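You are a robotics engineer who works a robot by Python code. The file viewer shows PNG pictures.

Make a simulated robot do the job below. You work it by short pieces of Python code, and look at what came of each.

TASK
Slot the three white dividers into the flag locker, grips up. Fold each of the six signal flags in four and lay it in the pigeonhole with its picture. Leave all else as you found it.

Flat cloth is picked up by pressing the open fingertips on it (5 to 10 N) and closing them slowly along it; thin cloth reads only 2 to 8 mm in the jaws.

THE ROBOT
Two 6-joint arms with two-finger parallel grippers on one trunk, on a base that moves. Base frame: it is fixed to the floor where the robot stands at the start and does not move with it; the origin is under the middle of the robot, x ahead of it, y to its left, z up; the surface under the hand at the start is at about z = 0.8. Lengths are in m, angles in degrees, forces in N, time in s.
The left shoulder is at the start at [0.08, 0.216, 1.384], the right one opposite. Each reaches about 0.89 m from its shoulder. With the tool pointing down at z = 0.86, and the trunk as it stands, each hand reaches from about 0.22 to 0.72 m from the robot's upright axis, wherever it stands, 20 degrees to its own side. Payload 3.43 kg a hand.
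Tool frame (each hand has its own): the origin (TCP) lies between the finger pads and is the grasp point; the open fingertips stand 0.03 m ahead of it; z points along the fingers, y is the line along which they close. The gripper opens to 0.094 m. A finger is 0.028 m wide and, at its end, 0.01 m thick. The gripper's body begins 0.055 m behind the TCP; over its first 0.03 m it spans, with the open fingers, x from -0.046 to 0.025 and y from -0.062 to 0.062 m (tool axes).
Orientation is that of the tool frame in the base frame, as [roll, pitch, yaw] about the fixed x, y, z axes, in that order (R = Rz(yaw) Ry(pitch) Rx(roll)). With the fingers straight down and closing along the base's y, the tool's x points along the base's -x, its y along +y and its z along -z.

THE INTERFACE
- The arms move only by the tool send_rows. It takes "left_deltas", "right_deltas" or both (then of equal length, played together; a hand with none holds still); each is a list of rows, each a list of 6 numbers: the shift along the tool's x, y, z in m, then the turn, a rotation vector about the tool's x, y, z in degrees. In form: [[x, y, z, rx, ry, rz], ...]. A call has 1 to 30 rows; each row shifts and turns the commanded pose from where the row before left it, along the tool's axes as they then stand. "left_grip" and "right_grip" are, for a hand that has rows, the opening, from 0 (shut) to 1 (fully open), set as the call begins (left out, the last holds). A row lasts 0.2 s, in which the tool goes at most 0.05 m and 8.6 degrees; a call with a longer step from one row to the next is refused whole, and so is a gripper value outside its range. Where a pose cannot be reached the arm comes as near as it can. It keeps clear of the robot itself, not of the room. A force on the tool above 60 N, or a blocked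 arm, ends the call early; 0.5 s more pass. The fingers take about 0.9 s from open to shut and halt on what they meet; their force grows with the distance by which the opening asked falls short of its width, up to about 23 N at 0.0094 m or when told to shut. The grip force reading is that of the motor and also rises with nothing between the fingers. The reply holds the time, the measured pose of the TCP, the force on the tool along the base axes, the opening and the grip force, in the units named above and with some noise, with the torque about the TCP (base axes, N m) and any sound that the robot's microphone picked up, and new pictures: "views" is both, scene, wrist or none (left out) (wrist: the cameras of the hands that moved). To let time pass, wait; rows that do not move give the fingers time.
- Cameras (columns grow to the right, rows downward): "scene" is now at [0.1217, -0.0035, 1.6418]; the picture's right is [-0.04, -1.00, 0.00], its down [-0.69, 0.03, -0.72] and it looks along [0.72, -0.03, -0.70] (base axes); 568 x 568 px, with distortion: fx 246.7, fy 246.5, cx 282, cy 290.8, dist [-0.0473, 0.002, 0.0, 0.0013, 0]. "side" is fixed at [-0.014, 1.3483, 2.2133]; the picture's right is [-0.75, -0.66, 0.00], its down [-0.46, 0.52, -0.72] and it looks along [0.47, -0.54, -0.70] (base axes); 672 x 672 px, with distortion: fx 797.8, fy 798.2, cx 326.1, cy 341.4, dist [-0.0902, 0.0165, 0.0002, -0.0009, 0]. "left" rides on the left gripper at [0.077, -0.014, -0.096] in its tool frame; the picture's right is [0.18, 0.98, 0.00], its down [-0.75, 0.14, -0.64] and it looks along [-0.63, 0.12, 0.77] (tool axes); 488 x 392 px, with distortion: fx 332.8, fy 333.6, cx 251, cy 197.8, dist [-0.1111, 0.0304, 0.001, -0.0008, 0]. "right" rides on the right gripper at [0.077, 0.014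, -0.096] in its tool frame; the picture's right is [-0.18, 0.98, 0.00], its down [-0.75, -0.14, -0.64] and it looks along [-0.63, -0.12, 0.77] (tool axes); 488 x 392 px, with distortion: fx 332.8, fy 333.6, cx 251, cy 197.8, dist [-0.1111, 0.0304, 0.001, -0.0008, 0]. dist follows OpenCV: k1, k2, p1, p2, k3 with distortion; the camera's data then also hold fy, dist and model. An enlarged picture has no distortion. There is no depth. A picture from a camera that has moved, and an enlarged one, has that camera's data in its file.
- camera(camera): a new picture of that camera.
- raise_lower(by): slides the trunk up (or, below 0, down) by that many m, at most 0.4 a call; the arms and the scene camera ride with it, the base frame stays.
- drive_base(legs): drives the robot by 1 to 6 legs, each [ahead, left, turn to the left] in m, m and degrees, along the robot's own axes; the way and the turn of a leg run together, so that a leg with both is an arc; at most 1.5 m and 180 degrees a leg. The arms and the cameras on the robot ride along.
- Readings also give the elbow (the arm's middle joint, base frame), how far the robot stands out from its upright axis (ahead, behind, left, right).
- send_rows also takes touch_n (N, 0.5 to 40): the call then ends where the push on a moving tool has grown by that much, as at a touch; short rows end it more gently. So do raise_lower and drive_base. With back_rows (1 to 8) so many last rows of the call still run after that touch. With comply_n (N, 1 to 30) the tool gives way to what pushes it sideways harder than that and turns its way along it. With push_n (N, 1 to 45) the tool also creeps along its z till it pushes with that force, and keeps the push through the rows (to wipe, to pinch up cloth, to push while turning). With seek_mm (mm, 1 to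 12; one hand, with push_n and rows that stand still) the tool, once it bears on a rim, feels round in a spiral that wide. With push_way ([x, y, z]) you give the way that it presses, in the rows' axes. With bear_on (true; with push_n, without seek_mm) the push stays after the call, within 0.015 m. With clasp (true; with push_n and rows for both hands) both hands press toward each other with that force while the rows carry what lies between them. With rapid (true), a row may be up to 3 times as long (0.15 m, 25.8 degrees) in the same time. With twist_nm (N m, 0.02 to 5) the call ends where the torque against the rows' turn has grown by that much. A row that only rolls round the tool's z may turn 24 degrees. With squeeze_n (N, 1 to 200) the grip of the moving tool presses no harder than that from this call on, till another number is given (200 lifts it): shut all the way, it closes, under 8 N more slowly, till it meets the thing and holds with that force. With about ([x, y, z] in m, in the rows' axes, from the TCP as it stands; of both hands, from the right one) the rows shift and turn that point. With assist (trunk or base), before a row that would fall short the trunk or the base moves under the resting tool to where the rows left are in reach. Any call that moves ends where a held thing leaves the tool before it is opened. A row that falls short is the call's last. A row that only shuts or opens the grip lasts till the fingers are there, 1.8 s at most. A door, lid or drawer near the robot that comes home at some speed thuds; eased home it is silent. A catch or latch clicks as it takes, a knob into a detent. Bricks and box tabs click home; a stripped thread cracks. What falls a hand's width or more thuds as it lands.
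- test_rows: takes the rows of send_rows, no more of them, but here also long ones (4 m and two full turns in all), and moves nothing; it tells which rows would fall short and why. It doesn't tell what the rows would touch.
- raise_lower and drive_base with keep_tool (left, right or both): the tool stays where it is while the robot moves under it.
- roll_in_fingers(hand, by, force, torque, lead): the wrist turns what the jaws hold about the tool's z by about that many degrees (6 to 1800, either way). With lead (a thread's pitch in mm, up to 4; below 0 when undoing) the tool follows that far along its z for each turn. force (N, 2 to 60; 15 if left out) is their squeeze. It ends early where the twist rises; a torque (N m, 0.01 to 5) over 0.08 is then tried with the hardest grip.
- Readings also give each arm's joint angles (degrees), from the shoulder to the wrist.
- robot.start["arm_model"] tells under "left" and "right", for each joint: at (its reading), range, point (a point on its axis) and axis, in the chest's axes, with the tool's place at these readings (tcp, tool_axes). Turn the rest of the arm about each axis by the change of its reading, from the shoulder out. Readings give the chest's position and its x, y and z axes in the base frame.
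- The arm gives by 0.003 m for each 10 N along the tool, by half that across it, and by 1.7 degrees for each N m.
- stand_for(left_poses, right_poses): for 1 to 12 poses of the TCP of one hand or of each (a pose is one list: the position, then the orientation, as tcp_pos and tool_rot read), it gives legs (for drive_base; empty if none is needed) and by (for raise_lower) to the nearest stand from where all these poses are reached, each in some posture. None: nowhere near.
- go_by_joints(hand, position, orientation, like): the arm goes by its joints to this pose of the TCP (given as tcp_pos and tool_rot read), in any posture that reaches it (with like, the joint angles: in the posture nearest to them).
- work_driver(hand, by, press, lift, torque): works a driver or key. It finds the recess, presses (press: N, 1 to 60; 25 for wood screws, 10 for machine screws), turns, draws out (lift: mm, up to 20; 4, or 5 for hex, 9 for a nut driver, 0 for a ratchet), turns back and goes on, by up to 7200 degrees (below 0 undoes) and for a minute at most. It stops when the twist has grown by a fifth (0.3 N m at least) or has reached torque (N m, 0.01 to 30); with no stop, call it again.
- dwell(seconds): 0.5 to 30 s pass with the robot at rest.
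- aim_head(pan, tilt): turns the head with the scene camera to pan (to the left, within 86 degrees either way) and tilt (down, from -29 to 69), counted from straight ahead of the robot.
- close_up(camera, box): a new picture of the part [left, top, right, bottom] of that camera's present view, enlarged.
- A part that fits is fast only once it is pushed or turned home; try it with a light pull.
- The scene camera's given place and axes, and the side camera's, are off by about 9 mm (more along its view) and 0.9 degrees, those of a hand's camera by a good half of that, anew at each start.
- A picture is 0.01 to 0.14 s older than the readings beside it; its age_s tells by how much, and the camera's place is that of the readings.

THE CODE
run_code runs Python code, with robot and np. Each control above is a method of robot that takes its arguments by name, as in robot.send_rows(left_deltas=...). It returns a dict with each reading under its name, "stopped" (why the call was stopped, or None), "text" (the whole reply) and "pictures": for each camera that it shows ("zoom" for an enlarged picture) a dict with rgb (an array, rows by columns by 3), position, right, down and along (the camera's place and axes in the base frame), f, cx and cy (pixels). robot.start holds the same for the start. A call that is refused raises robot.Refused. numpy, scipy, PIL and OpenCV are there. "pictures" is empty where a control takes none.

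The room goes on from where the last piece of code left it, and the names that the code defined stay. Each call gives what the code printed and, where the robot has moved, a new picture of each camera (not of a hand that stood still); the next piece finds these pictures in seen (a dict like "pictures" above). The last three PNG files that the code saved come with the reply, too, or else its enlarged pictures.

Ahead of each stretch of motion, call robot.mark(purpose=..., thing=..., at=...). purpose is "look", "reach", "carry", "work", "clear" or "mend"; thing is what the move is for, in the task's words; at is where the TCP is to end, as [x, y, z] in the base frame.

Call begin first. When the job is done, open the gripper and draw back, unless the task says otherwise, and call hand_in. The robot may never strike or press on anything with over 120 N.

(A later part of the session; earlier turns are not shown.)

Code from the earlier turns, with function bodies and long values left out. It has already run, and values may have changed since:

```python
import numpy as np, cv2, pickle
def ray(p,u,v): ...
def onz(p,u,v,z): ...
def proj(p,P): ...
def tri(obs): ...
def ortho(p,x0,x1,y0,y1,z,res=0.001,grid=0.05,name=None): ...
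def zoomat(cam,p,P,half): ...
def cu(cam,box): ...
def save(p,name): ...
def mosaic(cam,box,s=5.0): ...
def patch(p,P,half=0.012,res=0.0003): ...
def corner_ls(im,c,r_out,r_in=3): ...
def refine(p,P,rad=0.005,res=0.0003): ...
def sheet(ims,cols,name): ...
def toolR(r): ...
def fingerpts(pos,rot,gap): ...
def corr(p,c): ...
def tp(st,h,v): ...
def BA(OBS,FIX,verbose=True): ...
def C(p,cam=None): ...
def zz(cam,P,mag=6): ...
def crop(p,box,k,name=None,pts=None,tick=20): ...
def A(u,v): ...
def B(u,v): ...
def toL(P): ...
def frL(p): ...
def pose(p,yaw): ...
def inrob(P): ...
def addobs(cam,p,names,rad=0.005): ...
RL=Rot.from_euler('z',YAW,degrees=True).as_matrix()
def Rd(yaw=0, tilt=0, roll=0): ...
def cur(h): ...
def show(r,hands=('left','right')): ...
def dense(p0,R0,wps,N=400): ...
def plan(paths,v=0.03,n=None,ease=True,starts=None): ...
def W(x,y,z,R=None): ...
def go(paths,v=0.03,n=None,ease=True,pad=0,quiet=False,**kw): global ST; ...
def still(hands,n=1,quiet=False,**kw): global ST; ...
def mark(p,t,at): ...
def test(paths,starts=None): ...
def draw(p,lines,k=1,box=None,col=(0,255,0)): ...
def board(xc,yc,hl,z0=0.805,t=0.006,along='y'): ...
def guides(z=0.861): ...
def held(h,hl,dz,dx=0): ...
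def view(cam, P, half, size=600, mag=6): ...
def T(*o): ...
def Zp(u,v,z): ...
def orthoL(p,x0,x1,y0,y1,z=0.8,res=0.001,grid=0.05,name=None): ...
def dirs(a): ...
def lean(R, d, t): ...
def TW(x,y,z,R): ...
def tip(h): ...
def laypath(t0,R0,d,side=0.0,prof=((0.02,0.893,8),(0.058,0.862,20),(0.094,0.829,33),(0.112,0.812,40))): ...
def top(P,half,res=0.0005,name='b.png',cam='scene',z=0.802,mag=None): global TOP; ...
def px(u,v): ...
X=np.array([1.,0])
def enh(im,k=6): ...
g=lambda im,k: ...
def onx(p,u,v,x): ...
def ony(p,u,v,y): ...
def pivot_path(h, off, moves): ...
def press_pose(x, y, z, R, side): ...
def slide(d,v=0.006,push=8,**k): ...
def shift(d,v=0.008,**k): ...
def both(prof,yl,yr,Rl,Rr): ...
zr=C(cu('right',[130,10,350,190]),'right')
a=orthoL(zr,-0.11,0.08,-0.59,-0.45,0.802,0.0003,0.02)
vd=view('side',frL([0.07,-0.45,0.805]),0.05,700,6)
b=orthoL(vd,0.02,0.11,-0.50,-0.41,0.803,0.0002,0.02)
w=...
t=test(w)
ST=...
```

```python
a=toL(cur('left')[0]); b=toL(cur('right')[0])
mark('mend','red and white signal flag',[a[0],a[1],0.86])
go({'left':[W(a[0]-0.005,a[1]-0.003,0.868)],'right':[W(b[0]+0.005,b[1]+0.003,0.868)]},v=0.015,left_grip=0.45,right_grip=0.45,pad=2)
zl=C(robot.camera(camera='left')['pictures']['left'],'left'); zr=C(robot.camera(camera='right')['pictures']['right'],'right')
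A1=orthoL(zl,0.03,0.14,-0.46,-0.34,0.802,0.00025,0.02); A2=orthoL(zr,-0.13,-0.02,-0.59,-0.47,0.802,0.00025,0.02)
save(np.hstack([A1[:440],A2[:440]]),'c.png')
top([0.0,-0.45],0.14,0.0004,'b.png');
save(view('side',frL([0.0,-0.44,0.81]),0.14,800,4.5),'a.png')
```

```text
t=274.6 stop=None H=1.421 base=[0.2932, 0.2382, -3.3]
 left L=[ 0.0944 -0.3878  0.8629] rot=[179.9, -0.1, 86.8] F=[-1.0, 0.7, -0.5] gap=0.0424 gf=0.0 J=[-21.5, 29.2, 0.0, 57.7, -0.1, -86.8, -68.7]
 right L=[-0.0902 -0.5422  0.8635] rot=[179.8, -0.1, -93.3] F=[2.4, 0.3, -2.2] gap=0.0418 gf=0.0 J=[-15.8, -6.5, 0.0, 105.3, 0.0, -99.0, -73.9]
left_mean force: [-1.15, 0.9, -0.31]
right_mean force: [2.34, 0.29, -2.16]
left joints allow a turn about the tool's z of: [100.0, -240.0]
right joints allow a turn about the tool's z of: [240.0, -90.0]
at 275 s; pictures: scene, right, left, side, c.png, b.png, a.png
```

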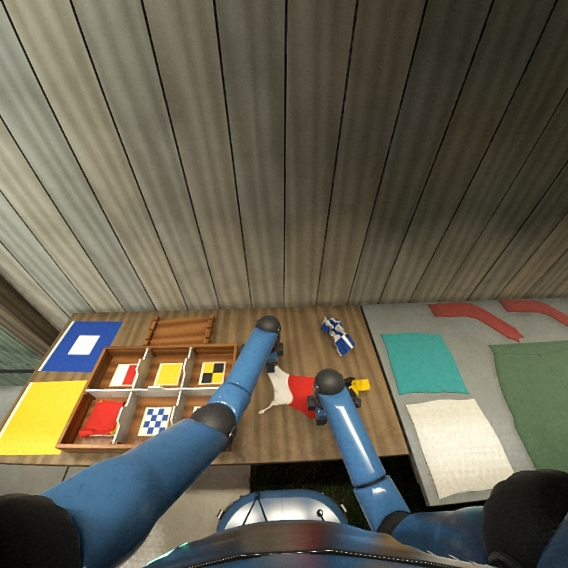

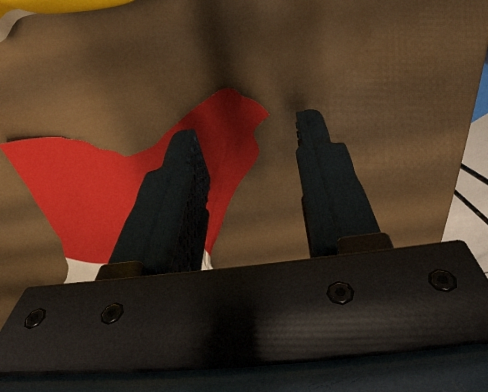

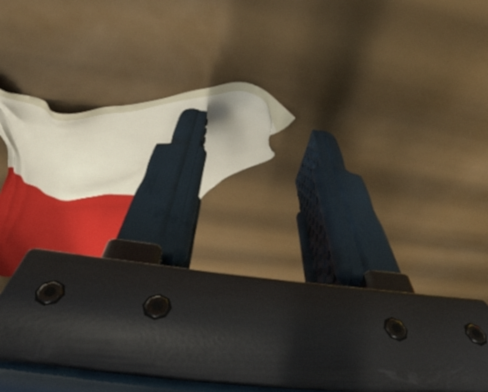

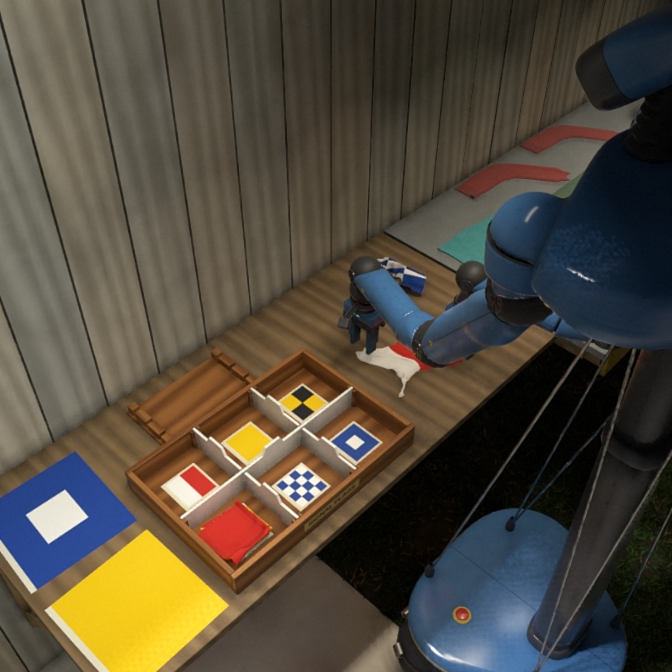

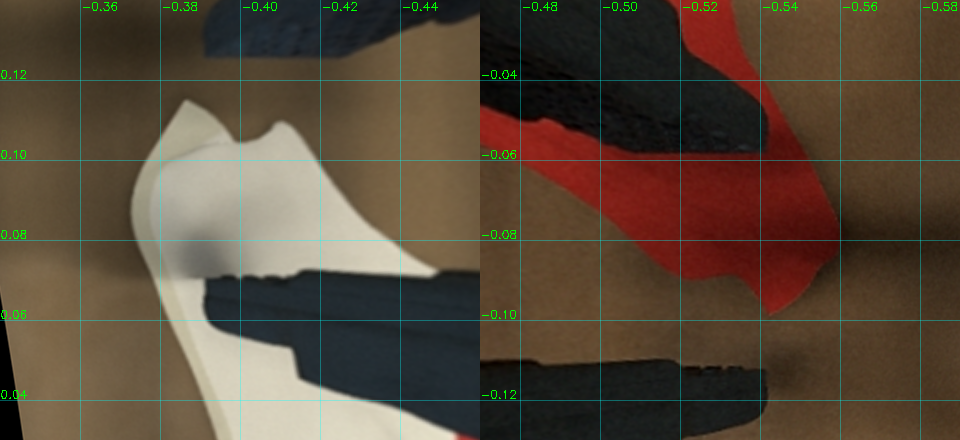

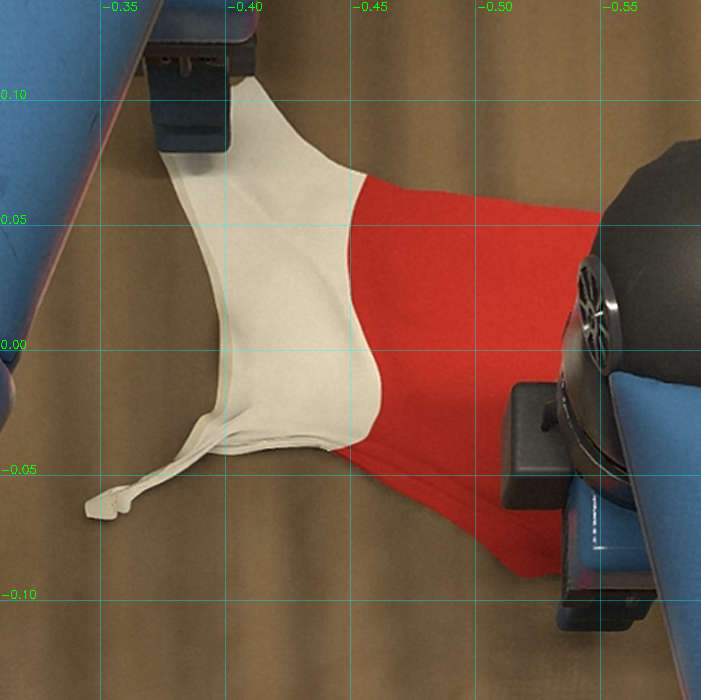

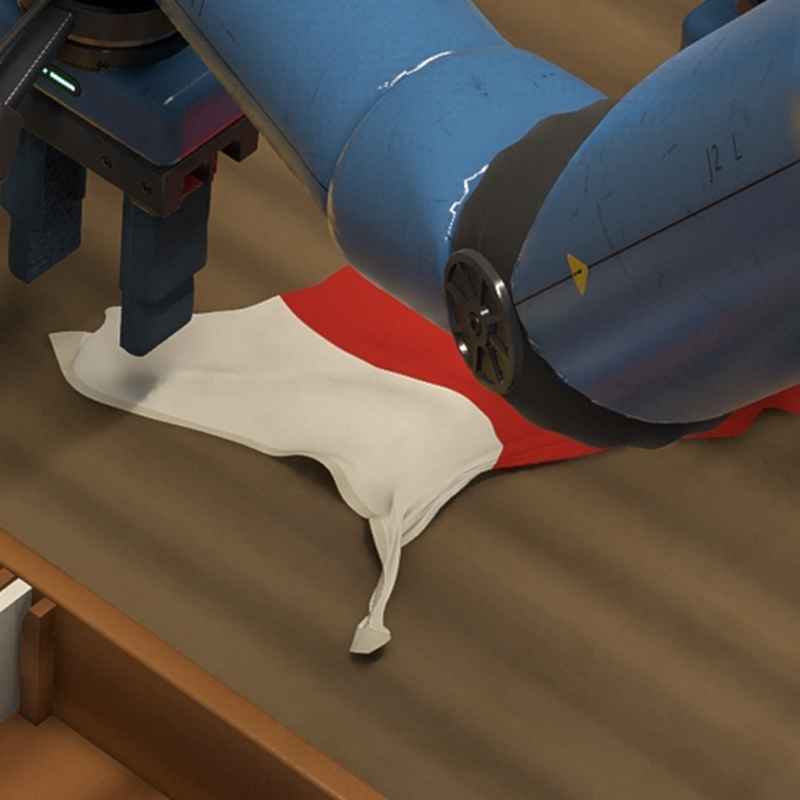

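```python
mark('mend','red and white signal flag',[0.012,-0.36,0.831])
w={'left':[W(0.05,-0.40,0.865,Rd(-90)),W(0.012,-0.409,0.855),W(0.012,-0.409,0.835)],'right':[W(-0.04,-0.535,0.865,Rd(90)),W(0.012,-0.527,0.855),W(0.012,-0.527,0.835)]}
t=test(w)
if 'short' not in t['text']:
    go(w,v=0.025,quiet=True,left_grip=0.55,right_grip=0.6)
    still(['left','right'],5,push_n=10)
    for i in range(1,5):
        slide({'left':(0,0.012),'right':(0,-0.005)},push=10,v=0.006,n=3,left_grip=0.55+0.45*i/4,right_grip=0.6+0.4*i/4,quiet=i<4)
top([0.0,-0.45],0.14,0.0004,'b.png');
save(view('side',frL([0.0,-0.44,0.81]),0.14,800,4.5),'a.png')
```

```text
every row is in reach
t=277.4 stop=None H=1.421 base=[0.2932, 0.2382, -3.3]
 left L=[ 0.0124 -0.4093  0.8309] rot=[-180.0, 0.3, 86.8] F=[-1.2, 2.6, 10.6] gap=0.0516 gf=0.5 J=[-27.5, 17.4, 0.0, 70.1, 0.3, -87.4, -62.7]
 right L=[ 0.0117 -0.5273  0.831 ] rot=[-179.8, -0.1, -93.2] F=[1.7, -3.3, 8.3] gap=0.0568 gf=0.2 J=[-13.9, 10.1, 0.0, 80.2, -0.1, -90.2, -75.9]
left_mean force: [-0.78, 1.9, 6.76]
right_mean force: [1.3, -2.01, 3.91]
left joints allow a turn about the tool's z of: [110.0, -230.0]
right joints allow a turn about the tool's z of: [240.0, -90.0]
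t=281.9 stop=None H=1.421 base=[0.2933, 0.2382, -3.3]
 left L=[ 0.0126 -0.3641  0.8309] rot=[-179.9, 0.6, 87.3] F=[-0.7, -3.9, 9.7] gap=0.0934 gf=0.0 J=[-22.1, 14.0, 0.0, 74.9, 0.6, -88.8, -67.6]
 right L=[ 0.0127 -0.5459  0.8306] rot=[179.7, 0.3, -93.3] F=[2.5, 4.3, 9.4] gap=0.0938 gf=0.0 J=[-11.1, 9.9, 0.0, 80.3, 0.4, -90.6, -78.6]
left joints allow a turn about the tool's z of: [100.0, -240.0]
right joints allow a turn about the tool's z of: [250.0, -90.0]
at 283 s; pictures: scene, right, left, side, b.png, a.png
```

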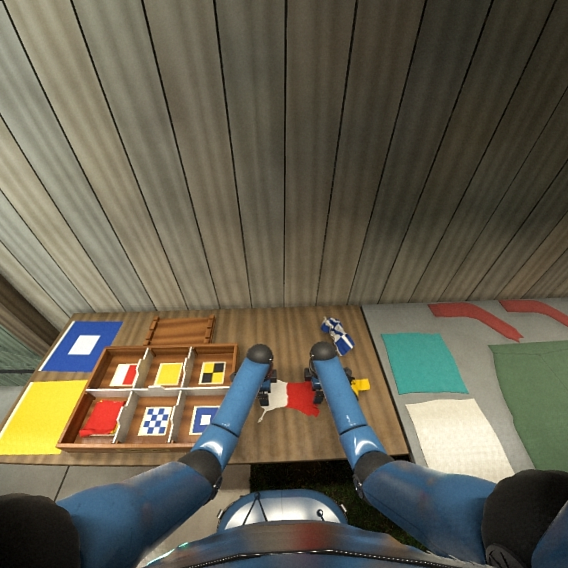

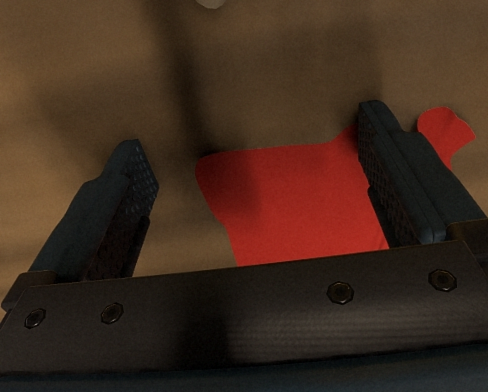

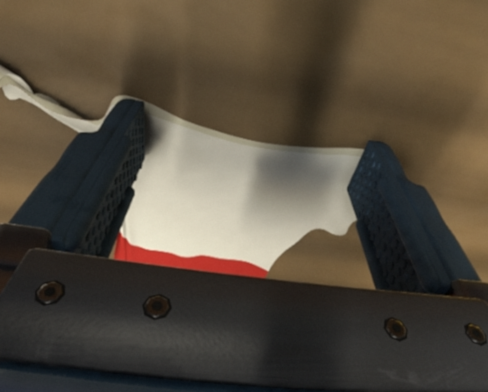

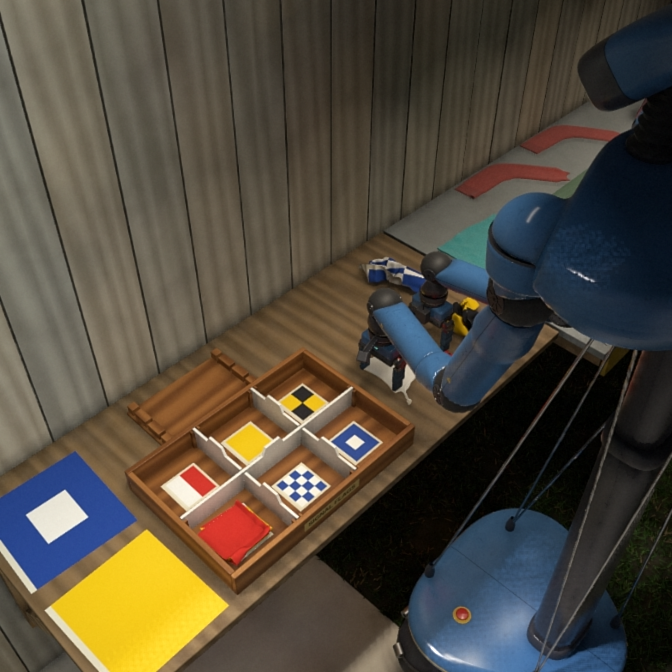

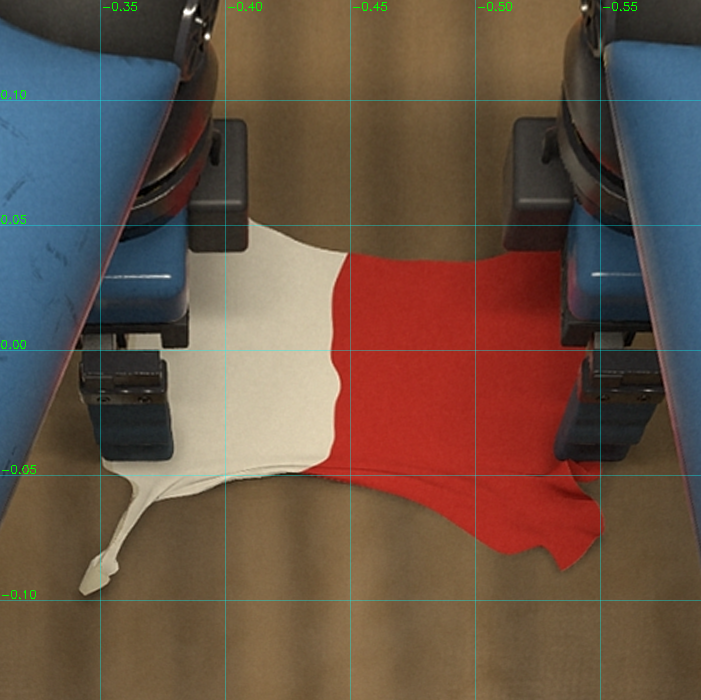

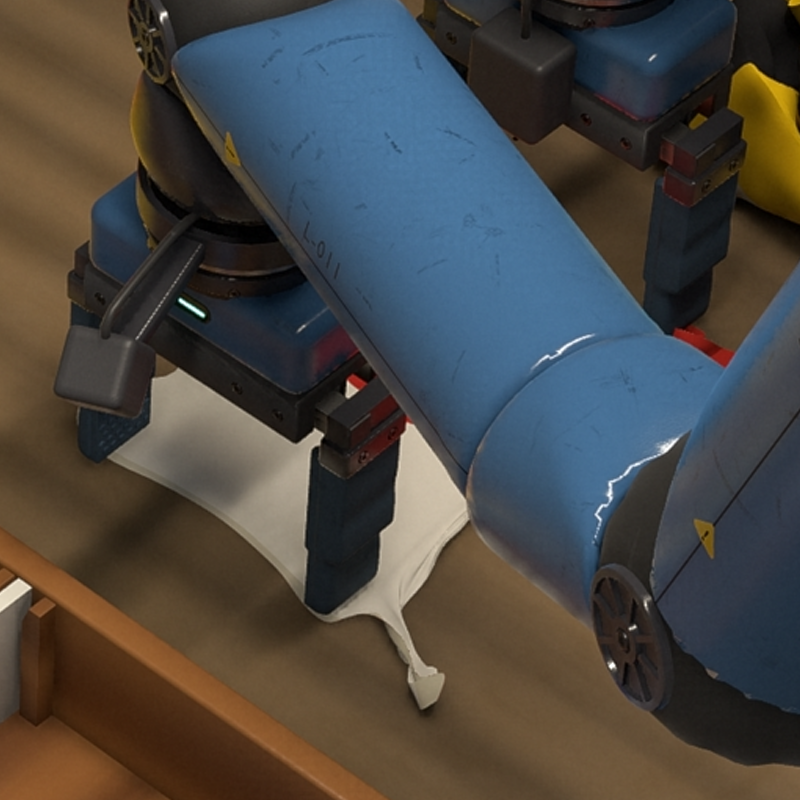

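```python
print(ST['left_moment'],ST['right_moment'])
a=toL(cur('left')[0]); b=toL(cur('right')[0])
mark('mend','red and white signal flag',[a[0],a[1],0.87])
go({'left':[W(a[0],a[1],0.885)],'right':[W(b[0],b[1],0.885)]},v=0.02,quiet=True)
def compo(P,half,res=0.0004,name='b.png',z=0.802,cams=('scene','side','left','right')):
    ims=[]
    for cam in cams:
        if cam in('scene','side'):
            zp=top(P,half,res,None,cam,z)
        else: zp=C(robot.camera(camera=cam)['pictures'][cam],cam)
        im=orthoL(zp,P[0]-half,P[0]+half,P[1]-half,P[1]+half,z,res,0.05)
        if cam=='right': im=np.clip((im/255.)**0.7*255,0,255).astype(np.uint8)
        ims.append(im)
    sheet(ims,2,name)
compo([0.0,-0.45],0.14,0.00045)
```

```text
[-0.04, -0.05, 0.04] [0.05, 0.61, -0.32]
at 284 s; pictures: scene, right, left, side, b.png
```

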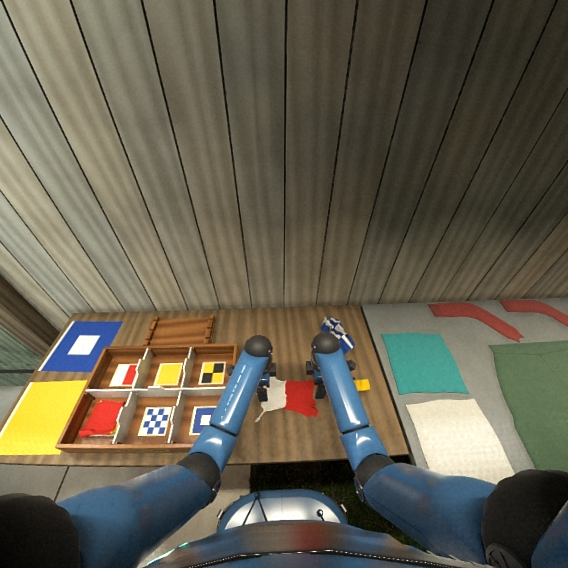

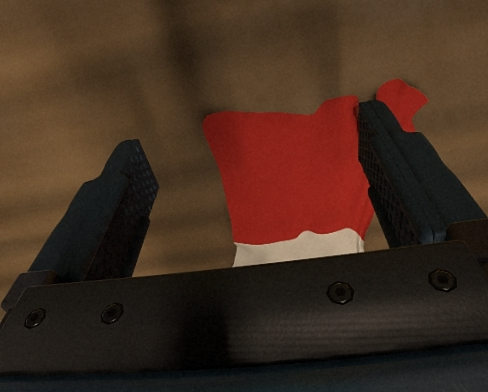

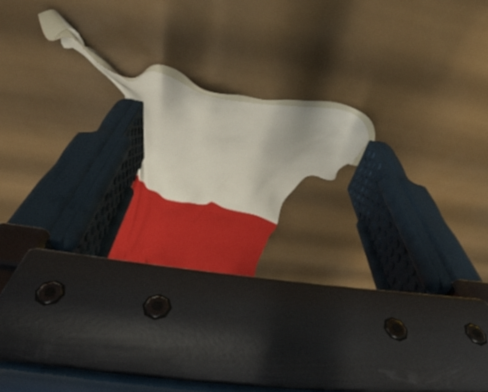

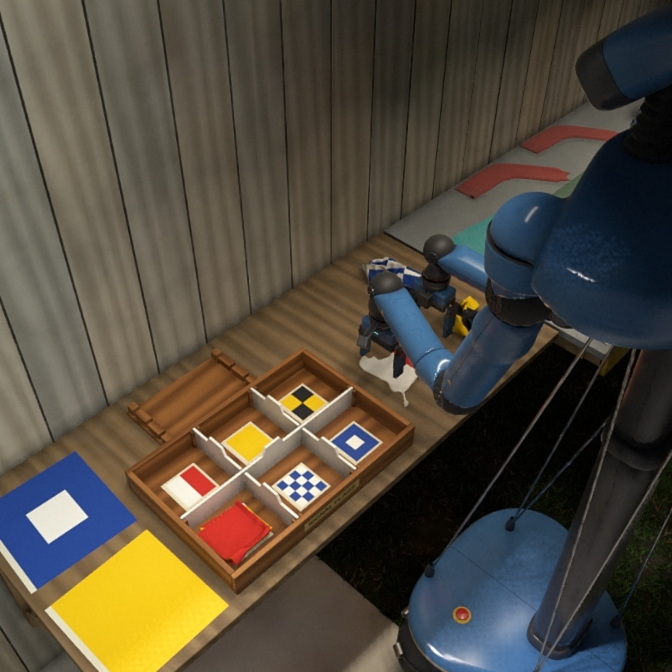

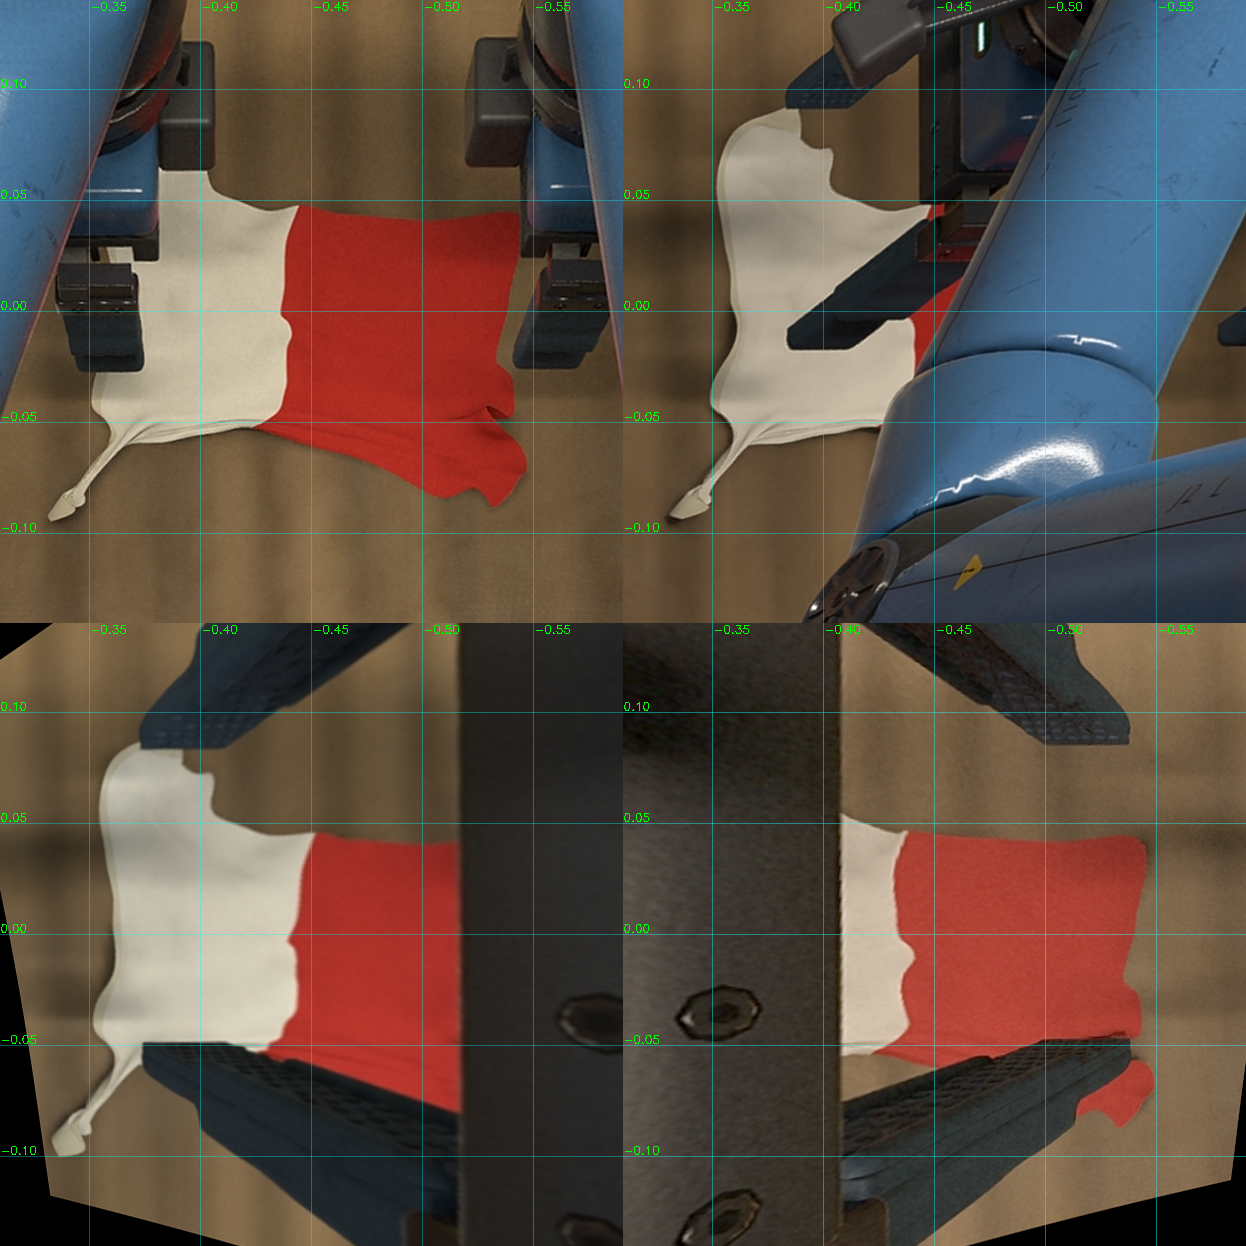

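```python
import inspect
p=robot.camera(camera='scene')['pictures']['scene']; save(p['rgb'],'a.png')
p=robot.camera(camera='side')['pictures']['side']; save(p['rgb'],'c.png')
compo((0.0,-0.44),0.17,0.0006,'b.png')
```

```text
at 284 s; pictures: a.png, c.png, b.png
```

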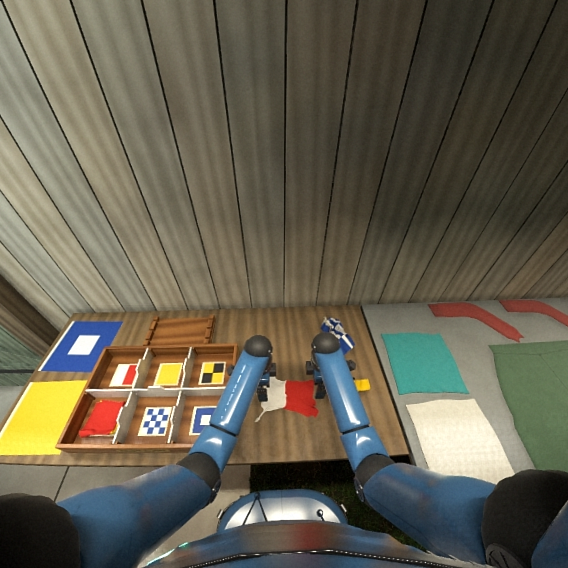

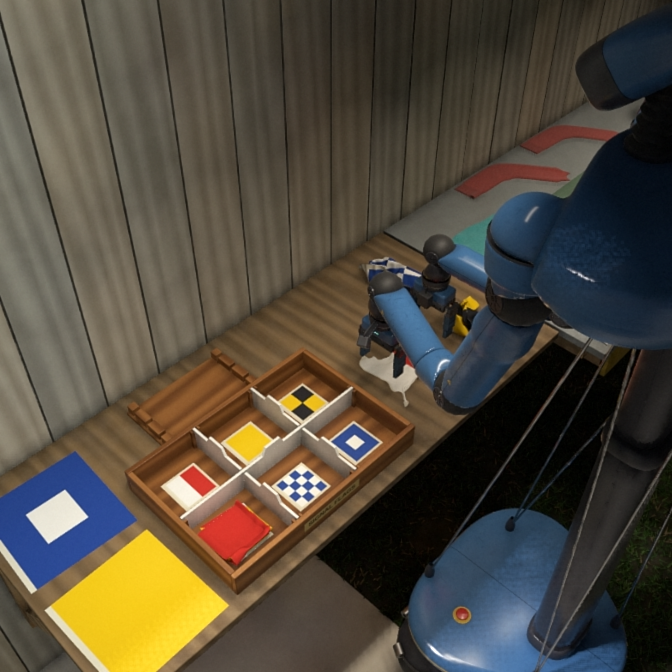

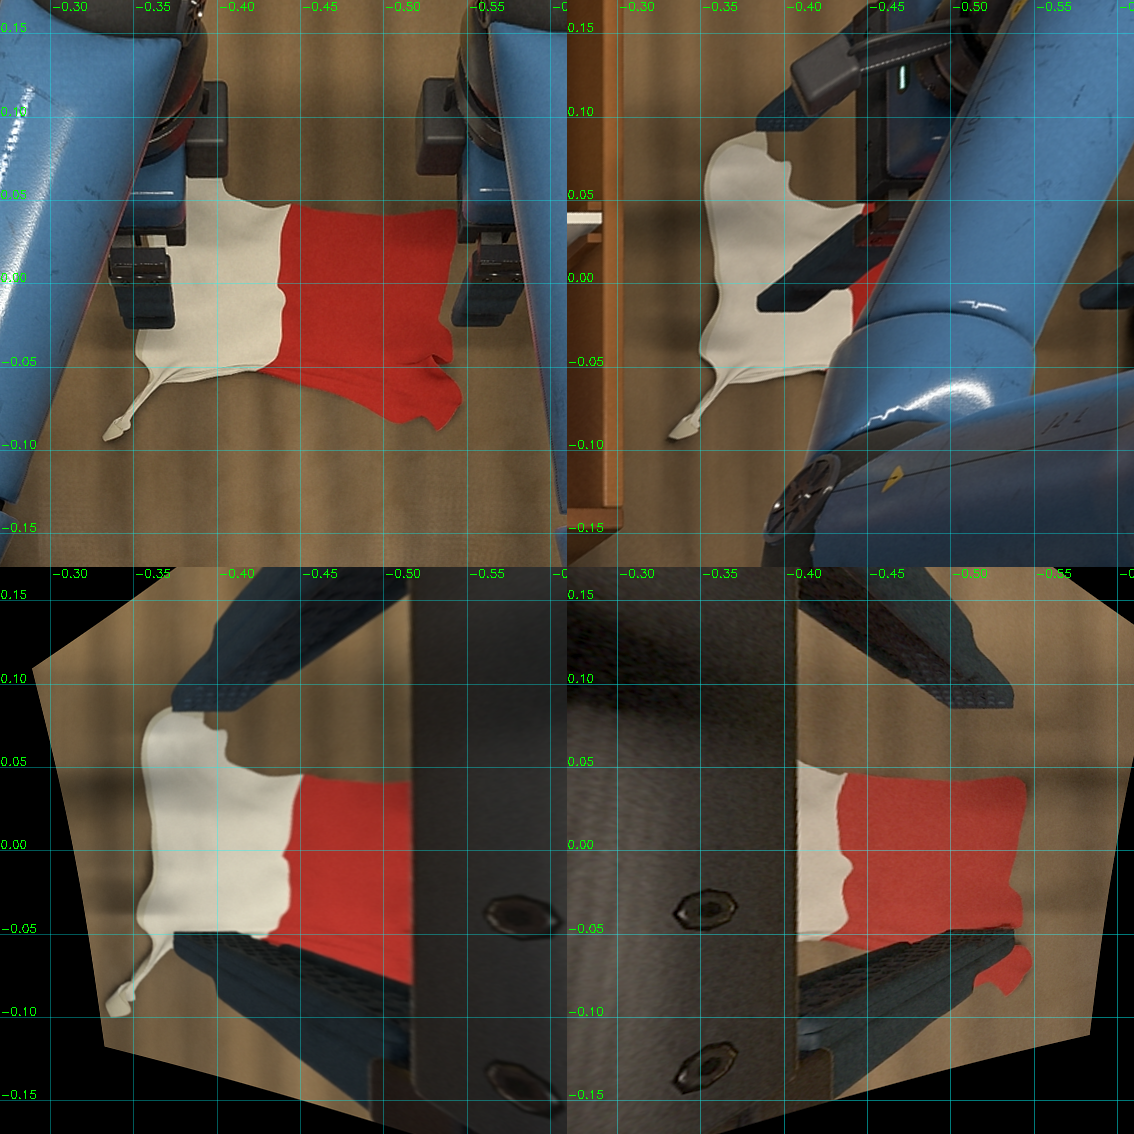

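```python
a=view('left',frL([0.0,-0.425,0.802]),0.025,600)
b=view('left',frL([-0.06,-0.36,0.802]),0.03,600)
c=view('right',frL([0.0,-0.48,0.802]),0.025,600)
d=view('scene',frL([-0.045,-0.51,0.802]),0.05,600)
def enh(im):
    f=im.astype(np.float32); bl=cv2.GaussianBlur(f,(0,0),25)
    return np.clip(bl+(f-bl)*4,0,255).astype(np.uint8)
sheet([enh(a['rgb']),b['rgb'],enh(c['rgb']),d['rgb']],2,'a.png')
a=view('scene',frL([0.25,-0.66,0.81]),0.14,600)
b=view('side',frL([0.25,-0.66,0.81]),0.14,600)
c=view('scene',frL([-0.085,0.1675,0.81]),0.1,600)
d=view('side',frL([-0.085,0.1675,0.81]),0.1,600)
sheet([a['rgb'],b['rgb'],c['rgb'],d['rgb']],2,'b.png')
```

```text
at 284 s; pictures: a.png, b.png
```

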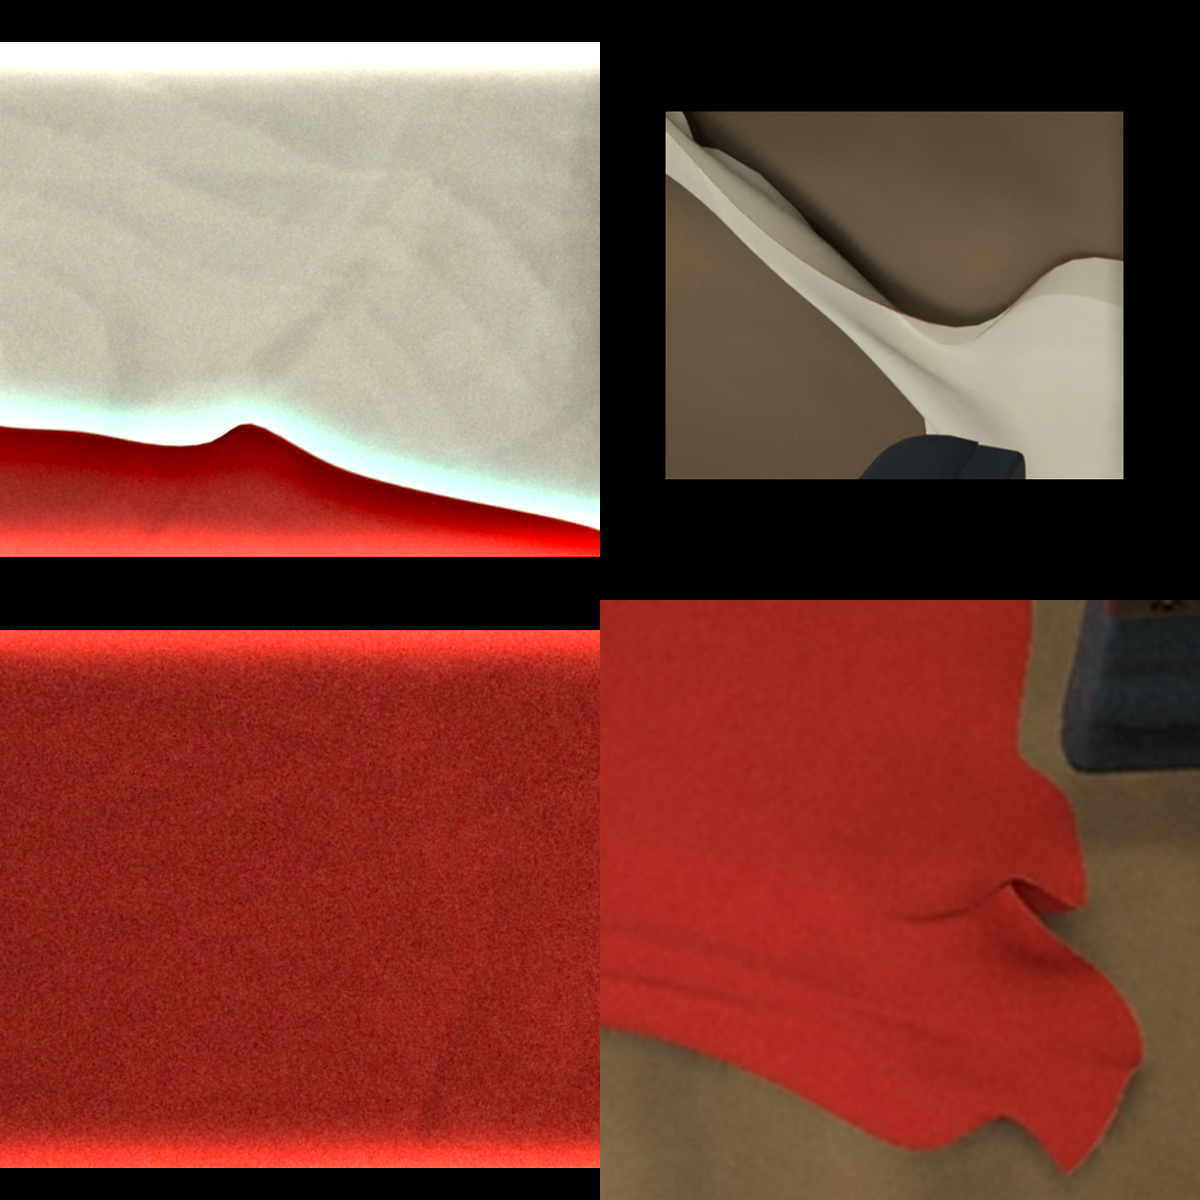

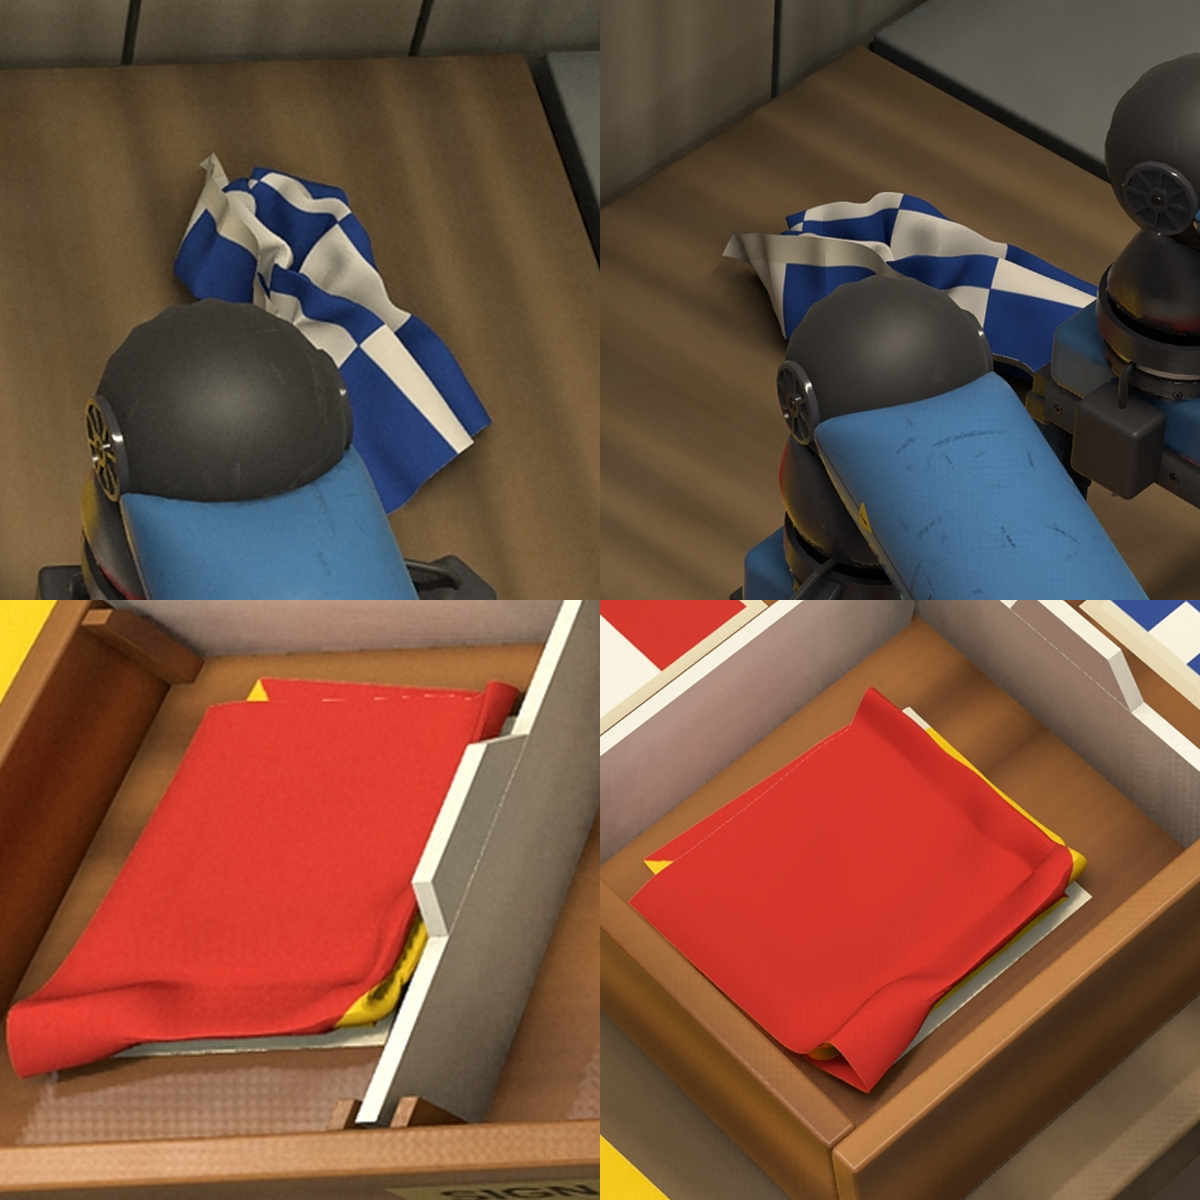

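```python
mark('mend','H flag: spread it flat again',[0.047,-0.364,0.831])
B=('left','right')
P={'left':[W(0.045,-0.365,0.85,Rd(-90)),W(0.046,-0.365,0.835,Rd(-90))],'right':[W(0.016,-0.535,0.85,Rd(90)),W(0.016,-0.535,0.835,Rd(90))]}
r=test(P)
if 'short' not in r['text'] or 'no row' in r['text'].lower():
    go(P,v=0.012,left_grip=0.55,right_grip=0.32)
    still(B,8,push_n=22)
    print(ST['left_ft_torque'],ST['right_ft_torque'])
compo((0.0,-0.44),0.17,0.0006,'b.png')
```

```text
every row is in reach
t=285.8 stop=None H=1.421 base=[0.2932, 0.2382, -3.3]
 left L=[ 0.0463 -0.3647  0.835 ] rot=[-179.8, 0.1, 86.7] F=[0.6, 1.9, 0.0] gap=0.0516 gf=0.0 J=[-20.8, 19.5, 0.0, 67.8, 0.2, -87.5, -69.5]
 right L=[ 0.0164 -0.5346  0.835 ] rot=[-179.7, -0.1, -93.0] F=[1.4, 0.5, 0.7] gap=0.0300 gf=0.1 J=[-12.9, 10.3, 0.0, 80.9, -0.2, -90.8, -77.1]
left joints allow a turn about the tool's z of: [100.0, -240.0]
right joints allow a turn about the tool's z of: [250.0, -90.0]
t=287.5 stop=None H=1.421 base=[0.2932, 0.2382, -3.3]
 left L=[ 0.0464 -0.3647  0.8308] rot=[-180.0, 0.2, 86.7] F=[-0.3, 4.1, 20.7] gap=0.0514 gf=0.1 J=[-20.7, 20.3, 0.0, 65.6, 0.2, -86.0, -69.6]
 right L=[ 0.0164 -0.5346  0.8309] rot=[-179.8, 0.0, -93.0] F=[-0.2, -3.7, 21.7] gap=0.0300 gf=0.1 J=[-12.7, 11.0, 0.0, 78.8, 0.0, -89.8, -77.4]
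left_mean force: [-0.48, 3.48, 16.57]
right_mean force: [0.91, -3.16, 16.77]
left joints allow a turn about the tool's z of: [100.0, -240.0]
right joints allow a turn about the tool's z of: [250.0, -90.0]
Traceback (most recent call last):
  File "code81", line 8, in <module>
    print(ST['left_ft_torque'],ST['right_ft_torque'])
          ~~^^^^^^^^^^^^^^^^^^
KeyError: 'left_ft_torque'
at 288 s; pictures: scene, right, left, side
```

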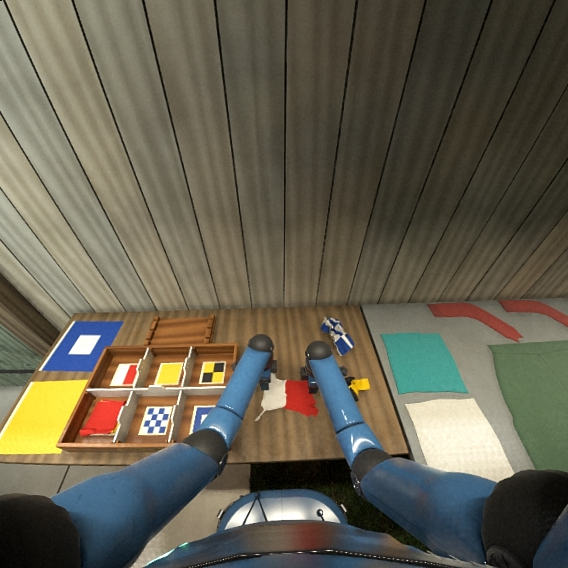

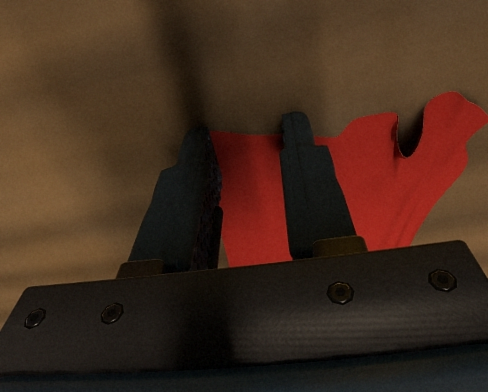

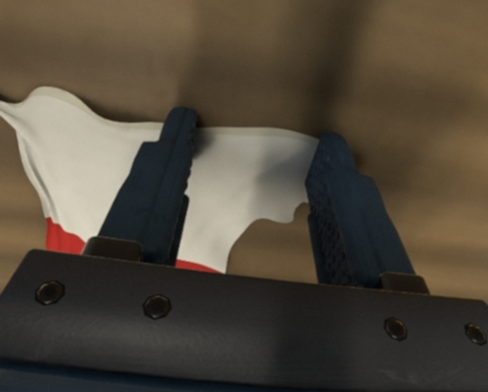

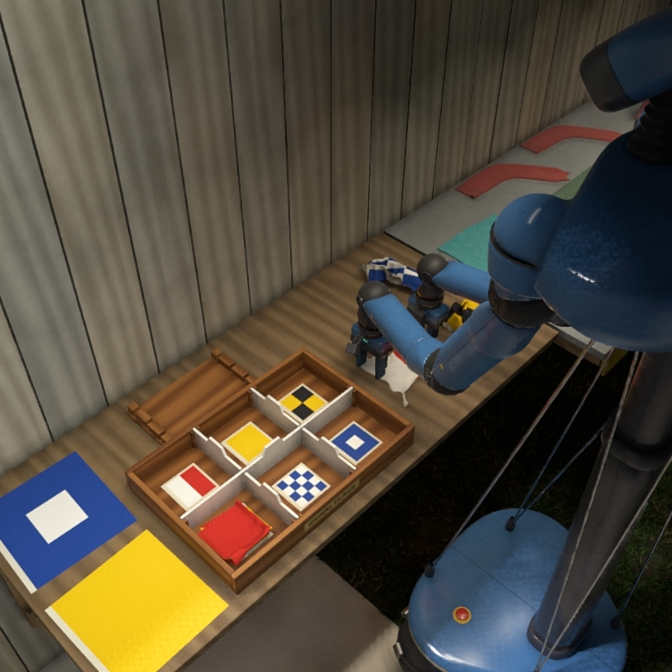

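```python
print([k for k in ST if 'torq' in k])
def tq():
    for k in ST:
        if 'torq' in k: print(k,ST[k])
tq()
slide({'left':(0.0,0.012),'right':(0.016,-0.012)},push=22,n=6,left_grip=0.75,right_grip=0.6); tq()
compo((0.02,-0.44),0.17,0.0006,'b.png')
```

```text
[]
t=289.1 stop=None H=1.421 base=[0.2931, 0.2381, -3.3]
 left L=[ 0.0469 -0.3574  0.8307] rot=[-179.9, 1.0, 86.8] F=[-1.2, -5.7, 20.5] gap=0.0702 gf=0.0 J=[-19.5, 19.9, 0.0, 66.0, 1.0, -86.0, -70.8]
 right L=[ 0.0299 -0.545   0.8304] rot=[179.4, 0.6, -93.7] F=[-1.9, 5.0, 22.7] gap=0.0570 gf=2.5 J=[-10.6, 13.5, 0.0, 75.2, 0.7, -89.5, -78.8]
left joints allow a turn about the tool's z of: [100.0, -240.0]
right joints allow a turn about the tool's z of: [250.0, -90.0]
at 289 s; pictures: scene, right, left, side, b.png
```

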